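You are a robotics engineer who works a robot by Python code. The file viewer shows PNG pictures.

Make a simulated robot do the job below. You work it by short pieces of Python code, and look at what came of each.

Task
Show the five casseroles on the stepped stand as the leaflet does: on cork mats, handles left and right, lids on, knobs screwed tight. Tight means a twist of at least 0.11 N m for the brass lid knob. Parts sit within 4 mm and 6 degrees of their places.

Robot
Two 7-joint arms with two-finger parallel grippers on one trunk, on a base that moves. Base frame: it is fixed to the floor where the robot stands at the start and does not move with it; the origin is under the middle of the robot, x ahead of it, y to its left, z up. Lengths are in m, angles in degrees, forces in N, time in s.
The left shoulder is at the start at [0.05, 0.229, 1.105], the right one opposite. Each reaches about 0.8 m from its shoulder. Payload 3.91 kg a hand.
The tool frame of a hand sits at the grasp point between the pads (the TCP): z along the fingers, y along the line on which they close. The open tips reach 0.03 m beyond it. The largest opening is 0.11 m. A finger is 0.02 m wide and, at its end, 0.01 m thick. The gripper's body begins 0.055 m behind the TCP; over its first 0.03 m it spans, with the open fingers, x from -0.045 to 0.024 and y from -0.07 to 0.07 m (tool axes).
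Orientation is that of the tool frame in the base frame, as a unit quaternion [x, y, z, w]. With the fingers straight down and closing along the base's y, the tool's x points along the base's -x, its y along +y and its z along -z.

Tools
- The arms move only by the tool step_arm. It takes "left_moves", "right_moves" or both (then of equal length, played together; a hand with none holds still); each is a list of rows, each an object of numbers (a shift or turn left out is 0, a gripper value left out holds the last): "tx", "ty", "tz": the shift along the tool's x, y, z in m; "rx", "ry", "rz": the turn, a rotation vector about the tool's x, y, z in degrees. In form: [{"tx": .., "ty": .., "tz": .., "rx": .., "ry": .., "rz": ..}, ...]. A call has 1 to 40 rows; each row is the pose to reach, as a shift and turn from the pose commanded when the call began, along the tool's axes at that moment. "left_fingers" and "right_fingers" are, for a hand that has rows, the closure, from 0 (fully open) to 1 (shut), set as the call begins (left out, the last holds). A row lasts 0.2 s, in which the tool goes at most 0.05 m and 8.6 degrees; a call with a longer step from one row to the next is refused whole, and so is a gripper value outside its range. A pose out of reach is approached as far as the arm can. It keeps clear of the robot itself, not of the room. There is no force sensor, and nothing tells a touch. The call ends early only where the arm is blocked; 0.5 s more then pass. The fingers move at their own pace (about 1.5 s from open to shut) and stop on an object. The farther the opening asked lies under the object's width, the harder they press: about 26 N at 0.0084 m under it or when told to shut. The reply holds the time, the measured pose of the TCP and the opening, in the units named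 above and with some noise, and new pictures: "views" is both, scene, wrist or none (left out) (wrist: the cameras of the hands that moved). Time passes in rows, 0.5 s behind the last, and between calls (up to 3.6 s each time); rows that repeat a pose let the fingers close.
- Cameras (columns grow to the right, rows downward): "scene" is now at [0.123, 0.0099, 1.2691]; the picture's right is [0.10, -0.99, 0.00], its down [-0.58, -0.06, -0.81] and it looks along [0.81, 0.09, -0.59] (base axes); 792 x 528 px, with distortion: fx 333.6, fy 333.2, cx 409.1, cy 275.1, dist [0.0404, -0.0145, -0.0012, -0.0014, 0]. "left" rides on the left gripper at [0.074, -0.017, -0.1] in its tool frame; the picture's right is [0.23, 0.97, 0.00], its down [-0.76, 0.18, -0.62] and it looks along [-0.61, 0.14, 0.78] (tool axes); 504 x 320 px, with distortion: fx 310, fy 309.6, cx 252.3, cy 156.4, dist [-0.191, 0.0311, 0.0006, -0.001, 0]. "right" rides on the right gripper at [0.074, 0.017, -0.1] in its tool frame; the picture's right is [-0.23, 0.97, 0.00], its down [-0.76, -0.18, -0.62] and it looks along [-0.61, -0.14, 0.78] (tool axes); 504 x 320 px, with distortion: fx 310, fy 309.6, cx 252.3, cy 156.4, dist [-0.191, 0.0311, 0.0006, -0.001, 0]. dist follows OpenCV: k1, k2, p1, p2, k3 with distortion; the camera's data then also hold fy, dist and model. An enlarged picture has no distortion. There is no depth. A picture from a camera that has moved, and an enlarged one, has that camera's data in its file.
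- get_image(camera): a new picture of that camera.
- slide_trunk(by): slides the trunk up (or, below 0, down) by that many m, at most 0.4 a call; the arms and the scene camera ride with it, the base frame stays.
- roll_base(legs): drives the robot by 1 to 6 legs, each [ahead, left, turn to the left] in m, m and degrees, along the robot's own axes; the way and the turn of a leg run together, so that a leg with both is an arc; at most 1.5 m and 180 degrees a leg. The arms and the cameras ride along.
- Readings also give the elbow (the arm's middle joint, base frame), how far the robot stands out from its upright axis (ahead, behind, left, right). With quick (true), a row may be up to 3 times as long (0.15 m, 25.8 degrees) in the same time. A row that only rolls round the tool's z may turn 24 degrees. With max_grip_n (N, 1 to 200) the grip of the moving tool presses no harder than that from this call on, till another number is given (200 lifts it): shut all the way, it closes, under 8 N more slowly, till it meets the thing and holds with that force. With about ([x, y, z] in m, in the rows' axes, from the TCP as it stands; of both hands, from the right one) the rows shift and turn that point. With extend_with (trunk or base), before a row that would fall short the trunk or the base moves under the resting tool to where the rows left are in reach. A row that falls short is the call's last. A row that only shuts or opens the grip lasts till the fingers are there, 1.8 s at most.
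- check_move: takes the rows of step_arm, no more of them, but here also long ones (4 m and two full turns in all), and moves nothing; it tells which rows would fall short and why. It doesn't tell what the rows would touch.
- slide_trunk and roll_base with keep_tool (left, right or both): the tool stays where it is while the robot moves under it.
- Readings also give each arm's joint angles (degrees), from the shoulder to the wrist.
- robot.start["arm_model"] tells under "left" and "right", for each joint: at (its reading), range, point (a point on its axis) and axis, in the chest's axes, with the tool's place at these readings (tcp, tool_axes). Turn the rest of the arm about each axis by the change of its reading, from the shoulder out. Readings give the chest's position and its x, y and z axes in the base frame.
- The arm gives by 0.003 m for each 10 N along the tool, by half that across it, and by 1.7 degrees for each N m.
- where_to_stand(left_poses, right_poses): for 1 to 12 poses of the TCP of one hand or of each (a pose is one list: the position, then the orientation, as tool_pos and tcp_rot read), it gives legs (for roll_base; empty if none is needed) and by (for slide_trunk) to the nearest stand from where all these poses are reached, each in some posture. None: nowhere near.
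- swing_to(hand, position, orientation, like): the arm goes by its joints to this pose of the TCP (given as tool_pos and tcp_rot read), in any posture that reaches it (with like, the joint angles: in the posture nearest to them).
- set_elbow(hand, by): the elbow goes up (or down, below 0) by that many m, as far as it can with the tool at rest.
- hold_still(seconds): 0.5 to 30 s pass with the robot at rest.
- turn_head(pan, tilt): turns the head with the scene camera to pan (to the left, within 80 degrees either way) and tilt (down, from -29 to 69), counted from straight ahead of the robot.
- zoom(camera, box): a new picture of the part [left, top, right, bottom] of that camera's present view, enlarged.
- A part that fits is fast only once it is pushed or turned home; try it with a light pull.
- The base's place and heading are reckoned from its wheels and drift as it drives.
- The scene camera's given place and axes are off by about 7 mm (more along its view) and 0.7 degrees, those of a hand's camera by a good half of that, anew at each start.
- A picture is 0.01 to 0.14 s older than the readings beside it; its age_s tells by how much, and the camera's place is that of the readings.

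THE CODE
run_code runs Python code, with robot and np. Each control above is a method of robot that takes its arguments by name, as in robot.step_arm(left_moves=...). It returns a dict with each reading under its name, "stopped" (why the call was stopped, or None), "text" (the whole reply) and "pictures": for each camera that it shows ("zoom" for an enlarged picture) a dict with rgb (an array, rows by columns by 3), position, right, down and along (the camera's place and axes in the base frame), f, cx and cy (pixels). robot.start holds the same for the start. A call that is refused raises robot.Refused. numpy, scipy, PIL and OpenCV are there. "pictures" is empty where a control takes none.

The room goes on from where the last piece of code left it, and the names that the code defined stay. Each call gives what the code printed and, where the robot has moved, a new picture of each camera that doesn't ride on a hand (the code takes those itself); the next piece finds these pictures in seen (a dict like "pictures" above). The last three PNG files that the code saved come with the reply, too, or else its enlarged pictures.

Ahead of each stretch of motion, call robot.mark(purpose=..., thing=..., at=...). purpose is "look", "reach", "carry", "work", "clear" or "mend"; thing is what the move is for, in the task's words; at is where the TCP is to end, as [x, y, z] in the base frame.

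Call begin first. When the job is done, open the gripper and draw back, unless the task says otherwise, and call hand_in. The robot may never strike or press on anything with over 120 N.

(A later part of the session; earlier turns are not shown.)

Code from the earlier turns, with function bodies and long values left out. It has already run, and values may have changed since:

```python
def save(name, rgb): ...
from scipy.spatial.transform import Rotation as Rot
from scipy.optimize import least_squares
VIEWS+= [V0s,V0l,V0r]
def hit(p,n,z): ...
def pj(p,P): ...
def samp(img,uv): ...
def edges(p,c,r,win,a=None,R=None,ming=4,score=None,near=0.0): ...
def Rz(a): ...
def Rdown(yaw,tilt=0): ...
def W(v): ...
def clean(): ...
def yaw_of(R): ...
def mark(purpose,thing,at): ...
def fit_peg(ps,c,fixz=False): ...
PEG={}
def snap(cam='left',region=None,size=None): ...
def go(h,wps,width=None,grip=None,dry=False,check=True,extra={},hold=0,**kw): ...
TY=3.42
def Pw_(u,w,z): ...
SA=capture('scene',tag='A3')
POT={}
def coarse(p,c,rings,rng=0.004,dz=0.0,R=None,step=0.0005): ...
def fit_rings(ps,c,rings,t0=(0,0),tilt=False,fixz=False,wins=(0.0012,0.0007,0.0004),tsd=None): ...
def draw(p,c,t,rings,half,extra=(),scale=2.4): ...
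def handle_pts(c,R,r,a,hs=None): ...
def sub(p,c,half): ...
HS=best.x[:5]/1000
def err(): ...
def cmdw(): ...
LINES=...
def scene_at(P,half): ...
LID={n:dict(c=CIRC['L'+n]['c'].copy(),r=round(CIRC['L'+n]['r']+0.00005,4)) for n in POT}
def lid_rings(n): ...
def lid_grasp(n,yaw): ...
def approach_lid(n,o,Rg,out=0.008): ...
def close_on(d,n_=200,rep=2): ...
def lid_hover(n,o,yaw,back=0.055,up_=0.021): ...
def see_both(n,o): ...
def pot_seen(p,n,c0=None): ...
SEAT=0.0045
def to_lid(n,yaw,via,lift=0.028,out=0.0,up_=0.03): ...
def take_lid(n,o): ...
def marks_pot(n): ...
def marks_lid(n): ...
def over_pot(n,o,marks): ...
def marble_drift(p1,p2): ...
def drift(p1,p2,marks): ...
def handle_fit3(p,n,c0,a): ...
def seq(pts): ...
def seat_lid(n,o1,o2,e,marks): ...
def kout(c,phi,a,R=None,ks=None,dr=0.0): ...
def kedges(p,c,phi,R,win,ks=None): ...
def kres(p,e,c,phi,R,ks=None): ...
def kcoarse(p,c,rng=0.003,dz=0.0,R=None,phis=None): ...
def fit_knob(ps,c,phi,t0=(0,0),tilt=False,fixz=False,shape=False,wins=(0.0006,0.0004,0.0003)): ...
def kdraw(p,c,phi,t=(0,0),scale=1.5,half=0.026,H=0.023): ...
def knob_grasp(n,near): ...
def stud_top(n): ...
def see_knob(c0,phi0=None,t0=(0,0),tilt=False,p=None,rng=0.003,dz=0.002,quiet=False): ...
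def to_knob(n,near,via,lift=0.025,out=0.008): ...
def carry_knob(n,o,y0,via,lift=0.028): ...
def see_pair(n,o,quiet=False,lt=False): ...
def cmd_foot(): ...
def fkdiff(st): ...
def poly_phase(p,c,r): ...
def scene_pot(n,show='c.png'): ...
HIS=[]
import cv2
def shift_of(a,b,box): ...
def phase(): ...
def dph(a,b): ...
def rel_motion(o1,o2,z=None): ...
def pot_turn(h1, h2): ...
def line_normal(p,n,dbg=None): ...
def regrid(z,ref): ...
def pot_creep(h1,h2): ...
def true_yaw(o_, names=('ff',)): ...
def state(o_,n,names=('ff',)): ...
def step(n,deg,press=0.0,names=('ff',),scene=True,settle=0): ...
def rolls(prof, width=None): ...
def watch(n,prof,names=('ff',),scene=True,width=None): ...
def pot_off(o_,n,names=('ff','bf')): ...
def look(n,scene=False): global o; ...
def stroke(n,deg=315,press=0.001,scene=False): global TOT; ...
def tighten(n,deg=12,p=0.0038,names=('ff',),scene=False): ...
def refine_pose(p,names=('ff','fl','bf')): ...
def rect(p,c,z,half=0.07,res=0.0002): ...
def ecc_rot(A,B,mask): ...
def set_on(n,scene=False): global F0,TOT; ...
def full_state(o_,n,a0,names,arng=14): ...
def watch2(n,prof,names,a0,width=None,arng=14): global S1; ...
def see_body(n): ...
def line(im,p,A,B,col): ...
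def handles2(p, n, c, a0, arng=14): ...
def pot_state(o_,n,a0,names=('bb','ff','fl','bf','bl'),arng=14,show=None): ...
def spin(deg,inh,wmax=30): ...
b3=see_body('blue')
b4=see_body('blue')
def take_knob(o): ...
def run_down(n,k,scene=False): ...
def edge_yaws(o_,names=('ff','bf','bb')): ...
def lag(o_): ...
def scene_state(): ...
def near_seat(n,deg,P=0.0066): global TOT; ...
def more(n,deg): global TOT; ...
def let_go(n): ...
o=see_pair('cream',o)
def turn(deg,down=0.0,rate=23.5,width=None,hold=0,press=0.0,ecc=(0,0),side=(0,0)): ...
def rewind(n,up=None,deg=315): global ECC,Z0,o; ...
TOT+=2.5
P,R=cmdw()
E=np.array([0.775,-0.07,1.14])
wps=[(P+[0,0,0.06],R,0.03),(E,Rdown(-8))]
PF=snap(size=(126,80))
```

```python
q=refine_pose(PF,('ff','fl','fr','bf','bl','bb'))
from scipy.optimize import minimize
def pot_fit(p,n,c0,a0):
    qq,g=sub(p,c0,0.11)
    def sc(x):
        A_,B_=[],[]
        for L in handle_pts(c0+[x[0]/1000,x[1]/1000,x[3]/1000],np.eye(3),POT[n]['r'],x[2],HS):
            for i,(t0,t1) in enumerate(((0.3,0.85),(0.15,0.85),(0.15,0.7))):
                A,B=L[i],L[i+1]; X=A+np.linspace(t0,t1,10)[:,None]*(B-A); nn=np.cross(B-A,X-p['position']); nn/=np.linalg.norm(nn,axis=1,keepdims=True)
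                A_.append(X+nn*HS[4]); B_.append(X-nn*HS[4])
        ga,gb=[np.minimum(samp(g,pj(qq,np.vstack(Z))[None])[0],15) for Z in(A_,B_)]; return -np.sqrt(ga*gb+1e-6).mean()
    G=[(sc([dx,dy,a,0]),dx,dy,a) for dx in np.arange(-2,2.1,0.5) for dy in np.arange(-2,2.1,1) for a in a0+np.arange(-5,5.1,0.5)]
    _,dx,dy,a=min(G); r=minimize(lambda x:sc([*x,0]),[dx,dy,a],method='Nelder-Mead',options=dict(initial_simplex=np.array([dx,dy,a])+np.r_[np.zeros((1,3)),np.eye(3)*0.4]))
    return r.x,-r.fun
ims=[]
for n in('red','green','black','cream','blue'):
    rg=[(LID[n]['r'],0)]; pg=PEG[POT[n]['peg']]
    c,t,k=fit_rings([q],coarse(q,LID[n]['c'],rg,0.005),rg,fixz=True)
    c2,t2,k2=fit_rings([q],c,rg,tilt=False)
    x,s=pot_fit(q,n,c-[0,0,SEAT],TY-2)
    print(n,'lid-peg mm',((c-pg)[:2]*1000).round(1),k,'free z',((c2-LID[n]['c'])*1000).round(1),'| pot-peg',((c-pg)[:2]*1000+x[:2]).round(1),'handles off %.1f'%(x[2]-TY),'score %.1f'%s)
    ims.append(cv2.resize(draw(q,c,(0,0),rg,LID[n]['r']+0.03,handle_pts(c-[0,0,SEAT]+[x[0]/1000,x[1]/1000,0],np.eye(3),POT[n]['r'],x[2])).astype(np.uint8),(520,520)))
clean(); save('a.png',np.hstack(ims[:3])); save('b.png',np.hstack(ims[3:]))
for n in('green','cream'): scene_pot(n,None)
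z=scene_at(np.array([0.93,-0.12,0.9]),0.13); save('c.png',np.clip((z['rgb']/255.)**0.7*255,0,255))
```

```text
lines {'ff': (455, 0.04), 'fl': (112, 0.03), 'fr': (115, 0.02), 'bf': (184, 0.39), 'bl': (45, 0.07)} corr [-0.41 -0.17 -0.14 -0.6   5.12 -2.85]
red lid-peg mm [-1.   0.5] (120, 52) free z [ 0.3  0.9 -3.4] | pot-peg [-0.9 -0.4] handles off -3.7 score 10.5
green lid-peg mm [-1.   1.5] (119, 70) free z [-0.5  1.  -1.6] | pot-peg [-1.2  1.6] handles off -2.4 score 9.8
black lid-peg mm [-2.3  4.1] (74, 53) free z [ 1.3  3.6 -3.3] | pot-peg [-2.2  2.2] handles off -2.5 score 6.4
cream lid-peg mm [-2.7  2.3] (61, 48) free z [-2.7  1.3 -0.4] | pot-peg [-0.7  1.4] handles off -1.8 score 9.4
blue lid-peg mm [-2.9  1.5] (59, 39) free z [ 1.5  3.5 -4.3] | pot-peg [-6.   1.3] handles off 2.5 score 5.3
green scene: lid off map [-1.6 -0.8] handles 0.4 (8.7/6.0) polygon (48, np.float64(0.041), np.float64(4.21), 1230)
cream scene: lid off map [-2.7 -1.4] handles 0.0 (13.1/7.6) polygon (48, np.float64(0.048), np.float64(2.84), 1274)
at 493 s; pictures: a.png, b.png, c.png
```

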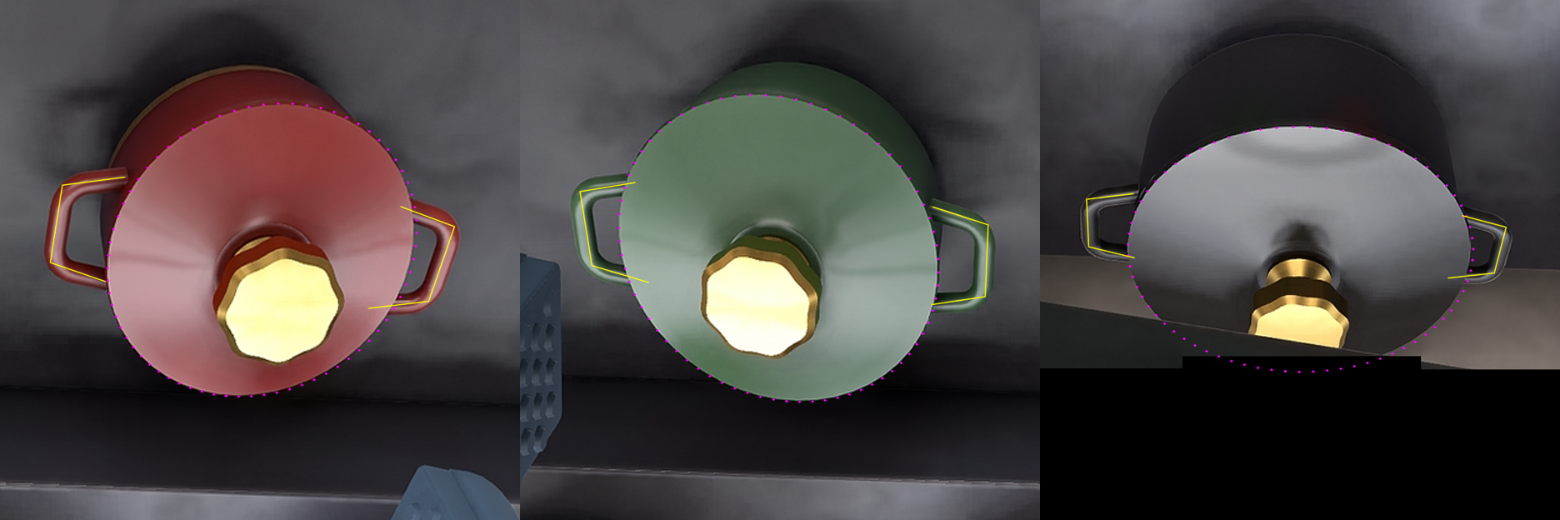

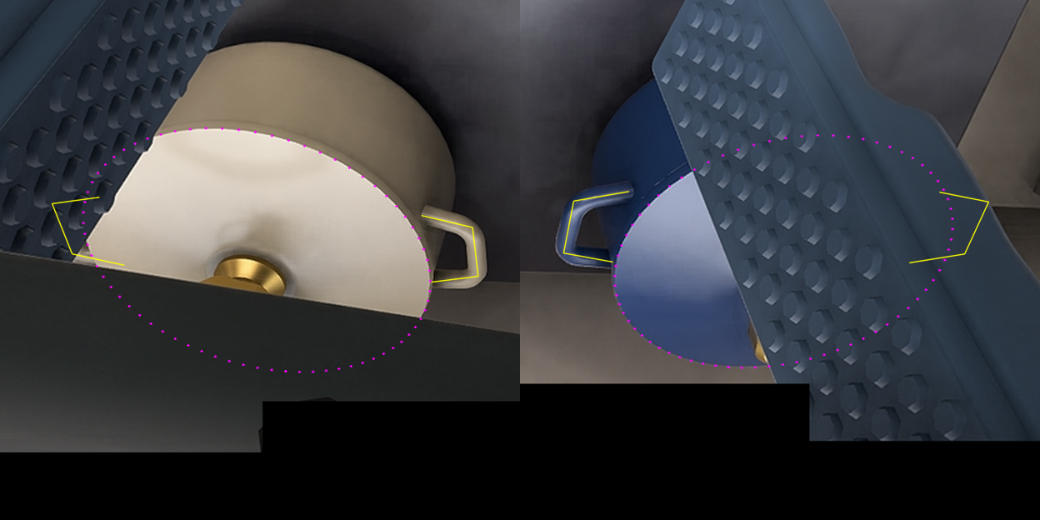

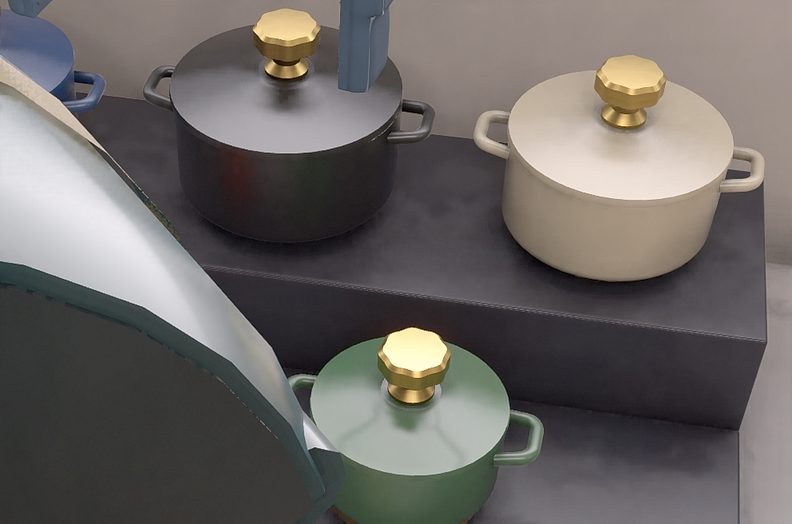

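```python
print({k:np.round(v,4).tolist() for k,v in LINES.items()})
def close_fit(h,names):
    n=h['n']; qq=refine_pose(h['o']['p'],names); rg=[(LID[n]['r'],0)]; pg=PEG[POT[n]['peg']]
    c,t,k=fit_rings([qq],coarse(qq,LID[n]['c'],rg,0.005,0.003),rg); x,s=pot_fit(qq,n,c-[0,0,SEAT],TY-2)
    print(h['t'],n,'yaw %.0f'%yaw_of(h['o']['R']),'lid-peg',((c-pg)[:2]*1000).round(1),'dz %.1f'%((c-LID[n]['c'])[2]*1000),'| pot-peg',((c-pg)[:2]*1000+x[:2]).round(1),'handles off %.1f'%(x[2]-TY),'score %.1f'%s)
for h in HIS:
    if h['n']=='cream' and h['t'] in(454.7,480.2,486.4,489.1,490.0): close_fit(h,('bf','bb','br'))
    if h['n']=='black' and h['t'] in(429.3,437.4,439.0): close_fit(h,('bf','bb'))
# the raw final picture, and the scene camera now against its pictures before each knob went on
for n in('red','green','black','cream','blue'):
    rg=[(LID[n]['r'],0)]; c,t,k=fit_rings([PF],coarse(PF,LID[n]['c'],rg,0.005),rg,fixz=True); print(n,'raw lid-peg',((c-PEG[POT[n]['peg']])[:2]*1000).round(1),k)
for n,boxes in(('cream',dict(left=(95,205,170,305),right=(640,262,704,368),stand=(10,235,95,300),standr=(680,375,730,510))),('black',dict(left=(98,208,158,308),right=(626,266,696,364),stand=(35,250,100,300),standr=(700,335,755,370)))):
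    ref=[h for h in HIS if h['n']==n][0]['zs'][0]; now=regrid(scene_at(POT[n]['c'],POT[n]['r']+0.008),ref)
    for k,b in boxes.items():
        try: print(n,k,shift_of(ref,now,b))
        except Exception as e: print(n,k,'no match')
```

```text
{'bf': [[0.412, -0.32, 0.889], [0.412, 0.16, 0.889]], 'bb': [[0.552, -0.32, 0.889], [0.552, 0.16, 0.889]], 'bl': [[0.42, 0.1675, 0.889], [0.545, 0.1675, 0.889]], 'br': [[0.42, -0.3275, 0.889], [0.545, -0.3275, 0.889]], 'ff': [[0.272, -0.32, 0.829], [0.272, 0.16, 0.829]], 'fl': [[0.28, 0.1675, 0.829], [0.405, 0.1675, 0.829]], 'fr': [[0.28, -0.3275, 0.829], [0.405, -0.3275, 0.829]]}
   lines {'bb': (188, 0.1)} corr [-0.38 -0.1   0.56  0.37  0.02  0.25]
429.3 black yaw -5 lid-peg [-1.1  0.3] dz 0.7 | pot-peg [-0.7 -0.6] handles off -1.4 score 9.7
   lines {'bf': (177, 0.06), 'bb': (160, 0.05)} corr [-0.15 -0.03  0.19 -0.22 -0.01  0.9 ]
437.4 black yaw 45 lid-peg [-0.9  0.7] dz 0.3 | pot-peg [ 1. -1.] handles off -6.5 score 2.8
   lines {'bf': (176, 0.06), 'bb': (173, 0.07)} corr [-0.26 -0.   -0.04  0.37  0.02 -1.03]
439.0 black yaw 41 lid-peg [-0.7  1.1] dz 0.4 | pot-peg [0.2 0.2] handles off -4.5 score 3.8
   lines {'bb': (97, 0.08), 'br': (129, 0.04)} corr [-0.02 -0.01  0.63  0.08  2.   -0.77]
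454.7 cream yaw -17 lid-peg [-0.3  2.4] dz -0.2 | pot-peg [0.3 2.4] handles off -0.7 score 12.1
   lines {'bb': (103, 0.08), 'br': (131, 0.03)} corr [-0.01 -0.04  0.51  0.06  1.93 -0.75]
480.2 cream yaw -17 lid-peg [-1.5  1.8] dz 0.1 | pot-peg [-1.   1.9] handles off -1.9 score 12.0
   lines {'bf': (221, 0.07), 'bb': (128, 0.04)} corr [-0.13 -0.16  0.14  0.63  0.04  1.3 ]
486.4 cream yaw 62 lid-peg [-2.   0.3] dz 2.0 | pot-peg [ 0.4 -0.4] handles off -6.7 score 3.8
   lines {'bf': (253, 0.05), 'bb': (44, 0.34), 'br': (73, 0.06)} corr [ 0.11 -0.17  0.2   0.15  2.13 -0.7 ]
489.1 cream yaw 31 lid-peg [-2.2  2.1] dz 0.5 | pot-peg [-1.8  1.2] handles off -2.5 score 7.4
   lines {'bf': (253, 0.06), 'bb': (64, 0.17), 'br': (71, 0.08)} corr [-0.02 -0.08 -0.07 -0.67  2.06  0.08]
490.0 cream yaw 30 lid-peg [-2.2  2.1] dz 0.6 | pot-peg [-1.7  1.1] handles off -2.6 score 7.9
red raw lid-peg [-0.5 -1.3] (120, 120)
green raw lid-peg [-0.7 -1.2] (120, 119)
black raw lid-peg [-0.7  1.4] (88, 73)
cream raw lid-peg [-1.5 -0.5] (59, 51)
blue raw lid-peg [-0.4  0.6] (55, 46)
cream left (0.983, array([ 3.11, -1.02], dtype=float32))
cream right no match
cream stand (0.998, array([-0.72,  2.59], dtype=float32))
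cream standr (0.999, array([-1.61,  1.88], dtype=float32))
black left (0.968, array([ 2.42, -3.21], dtype=float32))
black right (0.959, array([-3.77,  9.64], dtype=float32))
black stand (0.997, array([-1.59,  2.58], dtype=float32))
black standr (0.987, array([-0.99,  2.64], dtype=float32))
at 493 s; pictures: 4667_zoom.png, 4669_zoom.png
```

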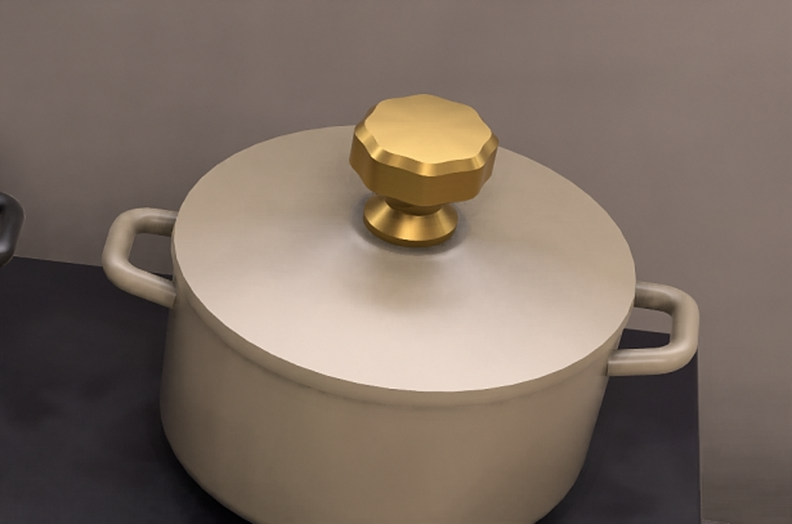

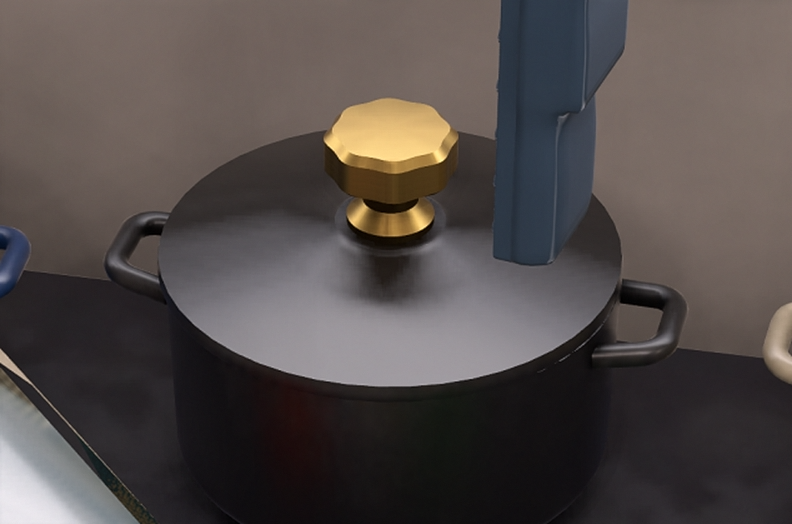

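```python
L0={k:[list(x) for x in v] for k,v in LINES.items()}
for hw in(0.2495,):
    for k in('bl','fl'): LINES[k]=[(x[0],-0.08+hw,x[2]) for x in L0[k]]
    for k in('br','fr'): LINES[k]=[(x[0],-0.08-hw,x[2]) for x in L0[k]]
    q=refine_pose(PF,('ff','fl','fr','bf','bl'))
    for n in('red','green','black','cream','blue'):
        rg=[(LID[n]['r'],0)]; pg=PEG[POT[n]['peg']]; c,t,k=fit_rings([q],coarse(q,LID[n]['c'],rg,0.005),rg,fixz=True); x,s=pot_fit(q,n,c-[0,0,SEAT],TY-2)
        tl=fit_rings([q],c,rg,tilt=True)[1]
        print(n,'lid-peg',((c-pg)[:2]*1000).round(1),k,'lid tilt',np.degrees(tl).round(1),'| pot-peg',((c-pg)[:2]*1000+x[:2]).round(1),'handles off %.1f'%(x[2]-TY))
    close_fit(dict(n='blue',o=b4,t=388.9),('bb','bl','ff')); close_fit(dict(n='blue',o=b3,t=387.6),('bb','bl','ff'))
    close_fit([h for h in HIS if h['t']==490.0][0],('bf','bb','br'))
print({n:POT[n]['r'] for n in POT})
clean()
```

```text
lines {'ff': (455, 0.04), 'fl': (112, 0.03), 'fr': (115, 0.02), 'bf': (184, 0.39), 'bl': (45, 0.07)} corr [-0.41 -0.17 -0.14 -1.68  5.    0.  ]
red lid-peg [-1.   0.7] (120, 120) lid tilt [-0.4 -0.2] | pot-peg [-1.1  0.1] handles off -3.5
green lid-peg [-1.2  0.8] (120, 80) lid tilt [-0.4 -0.2] | pot-peg [-1.1  0.3] handles off -2.4
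black lid-peg [-1.1  3.7] (88, 71) lid tilt [-0.4 -0.1] | pot-peg [-0.8  3.8] handles off -2.9
cream lid-peg [-1.3  1.2] (57, 47) lid tilt [-0.3 -0.2] | pot-peg [0.8 1. ] handles off -2.1
blue lid-peg [-1.1  2.7] (57, 46) lid tilt [-0.8  0.4] | pot-peg [-2.   2.6] handles off -0.1
   lines {'bb': (69, 0.1), 'bl': (69, 0.05), 'ff': (127, 0.07)} corr [-0.2   0.35 -0.25  1.49  1.5  -0.27]
388.9 blue yaw 151 lid-peg [0.2 2.3] dz -0.4 | pot-peg [-0.4  2.5] handles off -0.4 score 8.4
   lines {'bb': (91, 0.1), 'bl': (52, 0.03), 'ff': (115, 0.04)} corr [-0.13  0.07 -0.11  1.95  1.34  0.47]
387.6 blue yaw 143 lid-peg [-0.5  1.8] dz 0.6 | pot-peg [-2.2  2.3] handles off -7.3 score 8.4
   lines {'bf': (253, 0.06), 'bb': (64, 0.17), 'br': (71, 0.08)} corr [-0.02 -0.07 -0.07 -0.52  0.07  0.11]
490.0 cream yaw 30 lid-peg [-2.1  0.1] dz 0.6 | pot-peg [-1.6 -0.9] handles off -2.7 score 7.9
{'blue': 0.05, 'black': 0.058, 'cream': 0.054, 'red': 0.042, 'green': 0.046}
at 493 s; pictures: none, as the robot has not moved
```

```python
def isp(v): return isinstance(v,dict) and ('rgb' in v or 'full' in v or 'p' in v or 'mos' in v)
for k,v in list(globals().items()):
    if k.startswith('_'): continue
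    if isp(v):
        p_=v.get('p',v); p_=p_ if 'position' in p_ else v.get('full',p_)
        print(k,list(v.keys())[:9],v.get('ep'),(v.get('st') or {}).get('t'),np.round(p_.get('position',[0]),3))
    elif isinstance(v,(list,dict)) and len(v) and k not in('HIS','LOG') and any(isp(x) for x in (v.values() if isinstance(v,dict) else v)):
        print(k,'collection',len(v),list(v.keys())[:12] if isinstance(v,dict) else '')
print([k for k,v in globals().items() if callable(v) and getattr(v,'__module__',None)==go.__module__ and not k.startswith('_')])
```

```text
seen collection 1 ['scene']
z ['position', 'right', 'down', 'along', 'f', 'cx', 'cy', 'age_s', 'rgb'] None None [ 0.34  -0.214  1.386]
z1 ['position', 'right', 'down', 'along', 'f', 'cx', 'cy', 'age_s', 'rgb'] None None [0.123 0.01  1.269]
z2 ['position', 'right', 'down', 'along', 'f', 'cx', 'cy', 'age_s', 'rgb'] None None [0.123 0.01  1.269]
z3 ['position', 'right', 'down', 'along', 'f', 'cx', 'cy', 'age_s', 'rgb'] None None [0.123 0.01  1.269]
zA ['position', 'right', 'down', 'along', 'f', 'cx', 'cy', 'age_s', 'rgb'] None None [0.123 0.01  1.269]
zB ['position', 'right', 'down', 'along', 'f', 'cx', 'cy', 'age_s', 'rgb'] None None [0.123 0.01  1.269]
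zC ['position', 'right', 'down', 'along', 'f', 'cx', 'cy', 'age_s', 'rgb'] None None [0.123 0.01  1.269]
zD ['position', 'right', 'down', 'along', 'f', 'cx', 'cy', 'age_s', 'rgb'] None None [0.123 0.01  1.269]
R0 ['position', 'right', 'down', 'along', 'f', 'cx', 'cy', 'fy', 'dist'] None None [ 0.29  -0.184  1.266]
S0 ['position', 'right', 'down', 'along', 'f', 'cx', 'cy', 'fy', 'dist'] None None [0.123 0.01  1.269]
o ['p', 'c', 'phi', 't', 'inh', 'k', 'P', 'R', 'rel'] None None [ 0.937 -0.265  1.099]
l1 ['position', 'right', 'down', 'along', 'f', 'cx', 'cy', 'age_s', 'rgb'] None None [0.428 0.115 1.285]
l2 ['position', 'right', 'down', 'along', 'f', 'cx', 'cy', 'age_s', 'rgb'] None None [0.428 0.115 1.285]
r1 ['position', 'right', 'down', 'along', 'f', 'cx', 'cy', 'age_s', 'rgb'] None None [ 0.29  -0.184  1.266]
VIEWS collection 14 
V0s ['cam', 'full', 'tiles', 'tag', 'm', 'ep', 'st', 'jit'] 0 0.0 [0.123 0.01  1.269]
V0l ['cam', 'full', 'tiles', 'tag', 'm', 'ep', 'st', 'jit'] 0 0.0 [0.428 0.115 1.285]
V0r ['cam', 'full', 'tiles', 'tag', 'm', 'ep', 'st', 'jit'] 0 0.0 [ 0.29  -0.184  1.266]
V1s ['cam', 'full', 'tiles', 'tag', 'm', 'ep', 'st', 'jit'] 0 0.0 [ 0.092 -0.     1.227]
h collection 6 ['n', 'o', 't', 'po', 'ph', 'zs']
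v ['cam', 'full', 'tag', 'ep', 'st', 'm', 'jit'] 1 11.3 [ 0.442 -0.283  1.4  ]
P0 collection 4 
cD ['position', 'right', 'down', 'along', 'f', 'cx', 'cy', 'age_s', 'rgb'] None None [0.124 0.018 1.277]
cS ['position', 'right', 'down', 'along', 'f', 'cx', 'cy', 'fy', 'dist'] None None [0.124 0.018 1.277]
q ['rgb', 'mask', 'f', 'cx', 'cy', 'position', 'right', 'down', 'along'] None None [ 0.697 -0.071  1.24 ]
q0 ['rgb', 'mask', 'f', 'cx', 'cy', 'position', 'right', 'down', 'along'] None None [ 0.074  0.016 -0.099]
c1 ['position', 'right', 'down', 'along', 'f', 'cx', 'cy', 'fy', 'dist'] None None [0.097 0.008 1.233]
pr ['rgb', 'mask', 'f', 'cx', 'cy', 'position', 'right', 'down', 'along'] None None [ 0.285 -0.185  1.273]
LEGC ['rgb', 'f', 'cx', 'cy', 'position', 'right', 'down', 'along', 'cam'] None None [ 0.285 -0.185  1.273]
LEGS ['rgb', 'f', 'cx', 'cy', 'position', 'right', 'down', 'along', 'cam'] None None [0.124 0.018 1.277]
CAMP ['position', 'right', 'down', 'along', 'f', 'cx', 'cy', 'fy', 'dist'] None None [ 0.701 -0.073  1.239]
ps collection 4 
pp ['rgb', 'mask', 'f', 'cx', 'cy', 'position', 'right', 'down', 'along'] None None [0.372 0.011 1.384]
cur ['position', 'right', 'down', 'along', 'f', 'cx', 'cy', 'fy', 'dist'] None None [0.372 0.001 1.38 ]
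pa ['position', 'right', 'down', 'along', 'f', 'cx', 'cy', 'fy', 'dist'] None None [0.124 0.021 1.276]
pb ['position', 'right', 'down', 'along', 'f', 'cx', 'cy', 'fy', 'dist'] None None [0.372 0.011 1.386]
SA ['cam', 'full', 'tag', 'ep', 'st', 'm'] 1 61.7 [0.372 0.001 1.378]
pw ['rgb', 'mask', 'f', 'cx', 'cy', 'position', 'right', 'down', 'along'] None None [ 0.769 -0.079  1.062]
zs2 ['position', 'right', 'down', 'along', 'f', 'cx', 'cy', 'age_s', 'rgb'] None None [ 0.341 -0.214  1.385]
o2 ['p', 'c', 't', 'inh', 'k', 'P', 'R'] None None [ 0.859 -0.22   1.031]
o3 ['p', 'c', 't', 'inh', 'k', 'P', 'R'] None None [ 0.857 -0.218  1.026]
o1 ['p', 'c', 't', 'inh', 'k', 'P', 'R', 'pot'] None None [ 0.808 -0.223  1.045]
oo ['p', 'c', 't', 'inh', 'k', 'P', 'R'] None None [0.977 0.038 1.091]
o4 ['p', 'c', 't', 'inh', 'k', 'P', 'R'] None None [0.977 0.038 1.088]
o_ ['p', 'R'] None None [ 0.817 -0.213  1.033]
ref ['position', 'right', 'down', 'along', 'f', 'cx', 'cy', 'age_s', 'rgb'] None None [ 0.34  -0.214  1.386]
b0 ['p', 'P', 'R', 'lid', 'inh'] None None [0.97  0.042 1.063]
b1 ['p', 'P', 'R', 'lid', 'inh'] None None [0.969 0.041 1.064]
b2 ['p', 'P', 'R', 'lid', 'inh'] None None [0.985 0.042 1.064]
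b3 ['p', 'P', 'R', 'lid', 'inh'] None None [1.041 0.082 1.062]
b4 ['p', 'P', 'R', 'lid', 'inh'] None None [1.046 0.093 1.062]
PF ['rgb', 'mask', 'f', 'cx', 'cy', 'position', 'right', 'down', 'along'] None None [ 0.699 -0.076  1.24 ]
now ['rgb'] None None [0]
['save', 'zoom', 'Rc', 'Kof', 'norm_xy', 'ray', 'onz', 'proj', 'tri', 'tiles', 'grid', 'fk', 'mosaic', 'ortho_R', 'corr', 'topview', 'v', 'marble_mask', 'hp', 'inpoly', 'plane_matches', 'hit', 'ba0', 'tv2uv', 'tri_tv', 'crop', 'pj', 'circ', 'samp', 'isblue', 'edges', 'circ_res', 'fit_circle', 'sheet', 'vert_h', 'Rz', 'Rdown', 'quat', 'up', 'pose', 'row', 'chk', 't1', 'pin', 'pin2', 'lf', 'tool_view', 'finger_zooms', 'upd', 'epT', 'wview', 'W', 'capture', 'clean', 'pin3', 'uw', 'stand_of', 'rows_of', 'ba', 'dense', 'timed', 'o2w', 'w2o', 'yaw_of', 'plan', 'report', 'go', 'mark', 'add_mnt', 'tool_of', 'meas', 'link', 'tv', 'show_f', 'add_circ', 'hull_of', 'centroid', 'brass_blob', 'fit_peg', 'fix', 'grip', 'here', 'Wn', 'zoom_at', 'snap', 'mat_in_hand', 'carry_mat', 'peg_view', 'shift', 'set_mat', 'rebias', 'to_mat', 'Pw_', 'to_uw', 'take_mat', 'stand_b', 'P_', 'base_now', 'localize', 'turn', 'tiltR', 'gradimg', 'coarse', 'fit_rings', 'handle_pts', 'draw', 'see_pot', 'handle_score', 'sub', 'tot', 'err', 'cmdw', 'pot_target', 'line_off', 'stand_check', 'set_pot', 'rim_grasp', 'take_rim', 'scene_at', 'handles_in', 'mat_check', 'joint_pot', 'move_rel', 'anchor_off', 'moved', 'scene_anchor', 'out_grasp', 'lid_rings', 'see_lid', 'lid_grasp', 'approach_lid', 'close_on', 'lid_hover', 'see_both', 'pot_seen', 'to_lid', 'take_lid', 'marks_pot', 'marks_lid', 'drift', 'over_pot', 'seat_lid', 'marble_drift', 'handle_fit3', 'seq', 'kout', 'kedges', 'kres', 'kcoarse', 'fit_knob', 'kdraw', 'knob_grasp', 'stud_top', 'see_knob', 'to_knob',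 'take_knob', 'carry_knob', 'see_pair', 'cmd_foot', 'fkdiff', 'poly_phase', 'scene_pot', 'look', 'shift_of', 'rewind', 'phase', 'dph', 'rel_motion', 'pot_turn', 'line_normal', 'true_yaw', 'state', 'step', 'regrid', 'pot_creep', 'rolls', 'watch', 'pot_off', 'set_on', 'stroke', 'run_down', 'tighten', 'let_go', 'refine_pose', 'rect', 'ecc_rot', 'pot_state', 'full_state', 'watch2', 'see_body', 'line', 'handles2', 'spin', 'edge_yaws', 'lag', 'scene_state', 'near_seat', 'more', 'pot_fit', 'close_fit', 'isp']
at 493 s; pictures: none, as the robot has not moved
```

```python
for i,v_ in enumerate(VIEWS):
    w=W(v_); H_,W_=w['rgb'].shape[:2]; u=pj(w,np.array([PEG[k] for k in PEG])); 
    print(i,v_['cam'],v_.get('tag'),v_['ep'],v_['st']['t'],w['position'].round(3),w['rgb'].shape,'f %.0f'%w['f'],'pegs in view',[k for k,x in zip(PEG,u) if 0<x[0]<W_ and 0<x[1]<H_])
w=W(VIEWS[-1]); save('a.png',w['rgb']); save('b.png',W(SA)['rgb'])
```

```text
0 scene start 0 0.0 [0.123 0.021 1.276] (1024, 3013, 3) f 1593 pegs in view ['B1', 'B2', 'B3', 'F1', 'F2']
1 left start 0 0.0 [0.428 0.117 1.285] (960, 2182, 3) f 1051 pegs in view ['B2', 'B3', 'F1', 'F2']
2 right start 0 0.0 [ 0.286 -0.183  1.273] (878, 1575, 3) f 1121 pegs in view ['F1', 'F2']
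3 scene down 0 0.0 [0.097 0.011 1.232] (863, 3182, 3) f 1618 pegs in view ['F1', 'F2']
4 scene A0 1 11.3 [0.372 0.011 1.39 ] (1380, 2701, 3) f 1599 pegs in view ['B1', 'B2', 'B3', 'F1', 'F2']
5 left A0 1 11.3 [ 0.694 -0.078  1.42 ] (598, 1374, 3) f 662 pegs in view ['B1', 'B2', 'B3', 'F1', 'F2']
6 right A0 1 11.3 [ 0.434 -0.282  1.407] (598, 1374, 3) f 662 pegs in view ['B2', 'B3', 'F1', 'F2']
7 left A1 1 14.3 [0.672 0.203 1.149] (693, 1588, 3) f 764 pegs in view ['B1', 'F1']
8 left A2 1 16.6 [0.759 0.355 0.999] (693, 1588, 3) f 764 pegs in view []
9 left B0 2 72.1 [ 0.769 -0.079  1.062] (693, 1588, 3) f 764 pegs in view ['B2', 'F1']
10 scene B0 2 72.1 [ 0.332 -0.262  1.387] (1472, 1853, 3) f 1596 pegs in view []
11 left C0 3 92.0 [ 0.69  -0.162  1.035] (693, 1588, 3) f 764 pegs in view ['F1', 'F2']
12 scene C0 3 92.0 [ 0.339 -0.214  1.385] (1472, 1853, 3) f 1596 pegs in view ['B1', 'B2', 'B3', 'F1', 'F2']
13 scene A3 1 61.7 [0.372 0.011 1.384] (1380, 2701, 3) f 1599 pegs in view ['B1', 'B2', 'B3', 'F1', 'F2']
at 493 s; pictures: none, as the robot has not moved
```

```python
def edge_w(p,n):
    v=line_normal(p,n)
    if v is None or v[1]<25: return None
    A,B=(Pw_(*x) for x in LINES[n]); nn=Rz(TY)@[0,1,0] if n[1] in 'lr' else Rz(TY)@[1,0,0]; M=(A+B)/2
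    return round(float(-(v[0]@(M-p['position']))/(v[0]@nn)*1000),2),v[1:]
ims=[]
for i in(4,5,6,0,1):
    w=W(VIEWS[i]); print(i,VIEWS[i]['cam'],{n:edge_w(w,n) for n in('bl','br','fl','fr','bf','bb','ff')})
    out={}
    for k in PEG:
        try:
            c,res,im=fit_peg([w],PEG[k],fixz=True); d=Rz(-TY)@(c-PEG[k])*1000; out[k]=d[:2].round(1).tolist()
            if i in(4,5): ims.append(cv2.resize(im,(260,260)))
        except Exception as e: out[k]=None
    print('   pegs (du,dw)',out)
print('final',{n:edge_w(PF,n) for n in('bl','br','fl','fr','bf','bb','ff')})
clean(); save('a.png',W(VIEWS[5])['rgb']); save('b.png',np.hstack(ims[:5])); save('c.png',np.hstack(ims[5:]))
```

```text
4 scene {'bl': (0.1, (56, 0.04)), 'br': (0.44, (61, 0.04)), 'fl': (0.3, (72, 0.03)), 'fr': (0.37, (77, 0.03)), 'bf': (0.92, (261, 0.19)), 'bb': (-1.41, (311, 0.03)), 'ff': (1.4, (291, 0.13))}
   pegs (du,dw) {'B1': [-0.0, -0.0], 'B2': [-0.0, 0.0], 'B3': [-0.0, 0.1], 'F1': [-0.1, -0.1], 'F2': [-0.2, 0.0]}
5 left {'bl': (0.33, (48, 0.09)), 'br': (-0.21, (37, 0.09)), 'fl': (0.39, (35, 0.05)), 'fr': (-0.15, (50, 0.05)), 'bf': (0.62, (172, 0.19)), 'bb': (9.46, (44, 0.94)), 'ff': (0.9, (55, 0.06))}
   pegs (du,dw) {'B1': [0.1, 0.2], 'B2': [-0.0, -0.1], 'B3': [-0.0, -0.1], 'F1': [-0.2, -0.1], 'F2': [-0.1, -0.2]}
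6 right {'bl': None, 'br': None, 'fl': None, 'fr': (-0.6, (34, 0.09)), 'bf': (0.22, (97, 0.07)), 'bb': (-1.88, (58, 0.02)), 'ff': (0.73, (142, 0.07))}
   pegs (du,dw) {'B1': None, 'B2': [0.6, 0.4], 'B3': None, 'F1': [0.5, 0.2], 'F2': [0.5, 0.2]}
0 scene {'bl': (-0.1, (30, 0.06)), 'br': (0.7, (40, 0.02)), 'fl': (0.18, (43, 0.03)), 'fr': (0.59, (50, 0.03)), 'bf': (-2.68, (211, 0.26)), 'bb': (-1.53, (264, 0.04)), 'ff': (0.73, (240, 0.12))}
   pegs (du,dw) {'B1': [-0.1, -0.2], 'B2': [0.1, 0.0], 'B3': [0.1, 0.0], 'F1': [-0.2, -0.1], 'F2': [-0.4, 0.1]}
1 left {'bl': None, 'br': None, 'fl': (0.63, (54, 0.03)), 'fr': (0.56, (65, 0.03)), 'bf': None, 'bb': None, 'ff': (1.32, (203, 0.11))}
   pegs (du,dw) {'B1': None, 'B2': None, 'B3': [5.2, -11.2], 'F1': [-0.1, -0.1], 'F2': None}
final {'bl': (-1.07, (45, 0.07)), 'br': None, 'fl': (-0.98, (112, 0.03)), 'fr': (-0.23, (115, 0.02)), 'bf': (0.79, (184, 0.39)), 'bb': (-1.21, (37, 1.32)), 'ff': (-0.17, (455, 0.04))}
at 493 s; pictures: a.png, b.png, c.png
```

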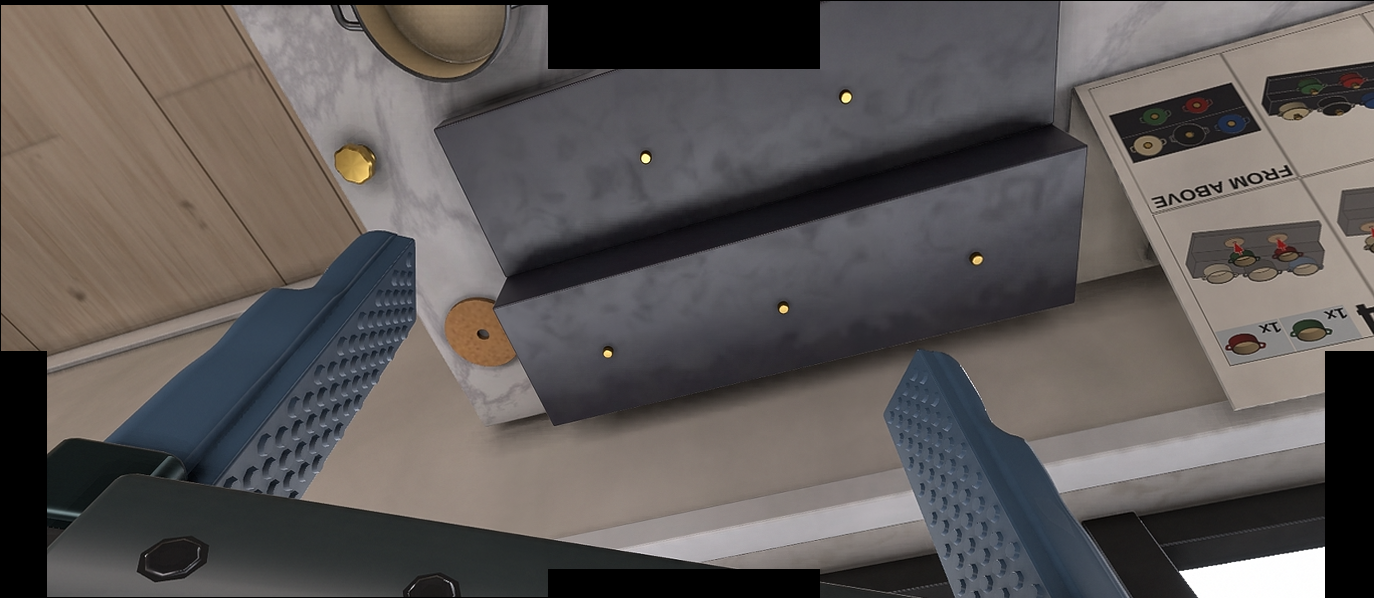

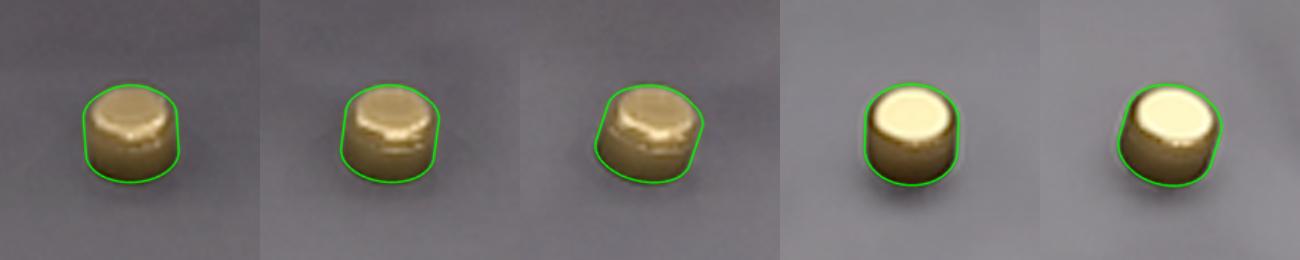

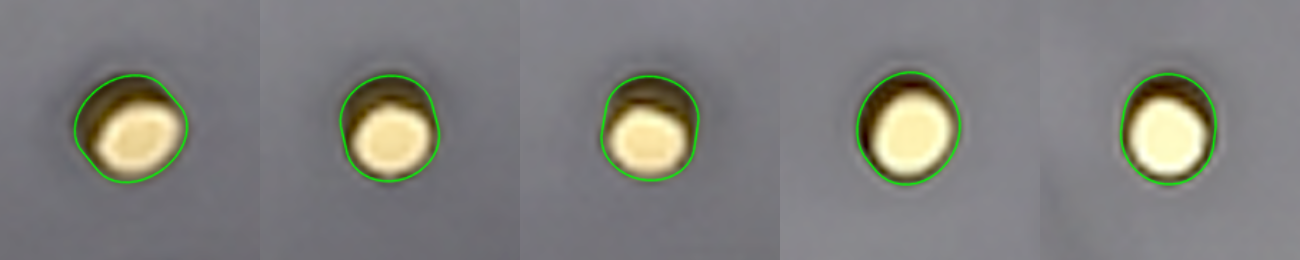

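```python
NS=('red','green','black','cream','blue'); E_={}; C0={}
for n in NS:
    rg=[(LID[n]['r'],0)]; c,t,k=fit_rings([PF],coarse(PF,LID[n]['c'],rg,0.005),rg,fixz=True); C0[n]=c
    E_[n]=(edges(PF,c,LID[n]['r'],0.0005,a=np.linspace(0,2*np.pi,360,endpoint=False),ming=6)-[PF['cx'],PF['cy']])/PF['f']
OFF=dict(ff=0.9,fl=0.35,fr=0.1,bl=0.2); NL={n:line_normal(PF,n)[0] for n in OFF}
def camx(x):
    Q=Rot.from_rotvec(x[:3],degrees=True).as_matrix(); qq=dict(PF); qq['position']=PF['position']+x[3:6]/1000
    for k in('right','down','along'): qq[k]=Q@PF[k]
    return qq,Q
def f(x):
    qq,Q=camx(x); r=[]
    for i,n in enumerate(NS):
        d=x[6+3*i:9+3*i]/1000; c=C0[n]+d; X=hit(qq,E_[n],c[2]); r+=list((np.linalg.norm((X-c)[:,:2],axis=1)-LID[n]['r'])*1000/0.15); r.append(d[2]*1000/0.4)
    for n,N in NL.items():
        nn=Rz(TY)@([0,1,0] if n[1] in 'lr' else [1,0,0])
        for X in LINES[n]: r+=[(Q@N)@(Pw_(*X)+nn*OFF[n]/1000-qq['position'])*1000/0.3]*2
    return np.r_[r,x[:3]/0.25,x[3:6]/2]
s=least_squares(f,np.zeros(21),loss='soft_l1'); qq,_=camx(s.x); print('camera',s.x[:6].round(2))
cov=np.linalg.inv(s.jac.T@s.jac)
for i,n in enumerate(NS):
    c=C0[n]+s.x[6+3*i:9+3*i]/1000; pg=PEG[POT[n]['peg']]; x,sc=pot_fit(qq,n,c-[0,0,SEAT],TY-2); d=(c-pg)[:2]*1000
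    print(n,'lid-peg',d.round(1),'=%.1f mm'%np.linalg.norm(d),'+-',np.sqrt(np.diag(cov))[6+3*i:8+3*i].round(1),'| pot-peg',(d+x[:2]).round(1),'handles off %.1f'%(x[2]-TY))
clean()
```

```text
camera [-0.01 -0.05 -0.07  0.57  1.2   0.44]
red lid-peg [ 0.5 -0.3] =0.6 mm +- [0.2 0.2] | pot-peg [ 0.3 -0.7] handles off -3.6
green lid-peg [ 0.1 -0.3] =0.3 mm +- [0.2 0.1] | pot-peg [0.1 0. ] handles off -2.5
black lid-peg [0.5 2.2] =2.3 mm +- [0.2 0.2] | pot-peg [0.7 2.6] handles off -3.2
cream lid-peg [-0.7  0.1] =0.7 mm +- [0.2 0.2] | pot-peg [ 1.2 -0.5] handles off -2.2
blue lid-peg [1.  1.5] =1.8 mm +- [0.4 0.2] | pot-peg [-0.3  1.3] handles off 0.2
at 493 s; pictures: none, as the robot has not moved
```

Request:
hand_in()

```text
Handed in.
```

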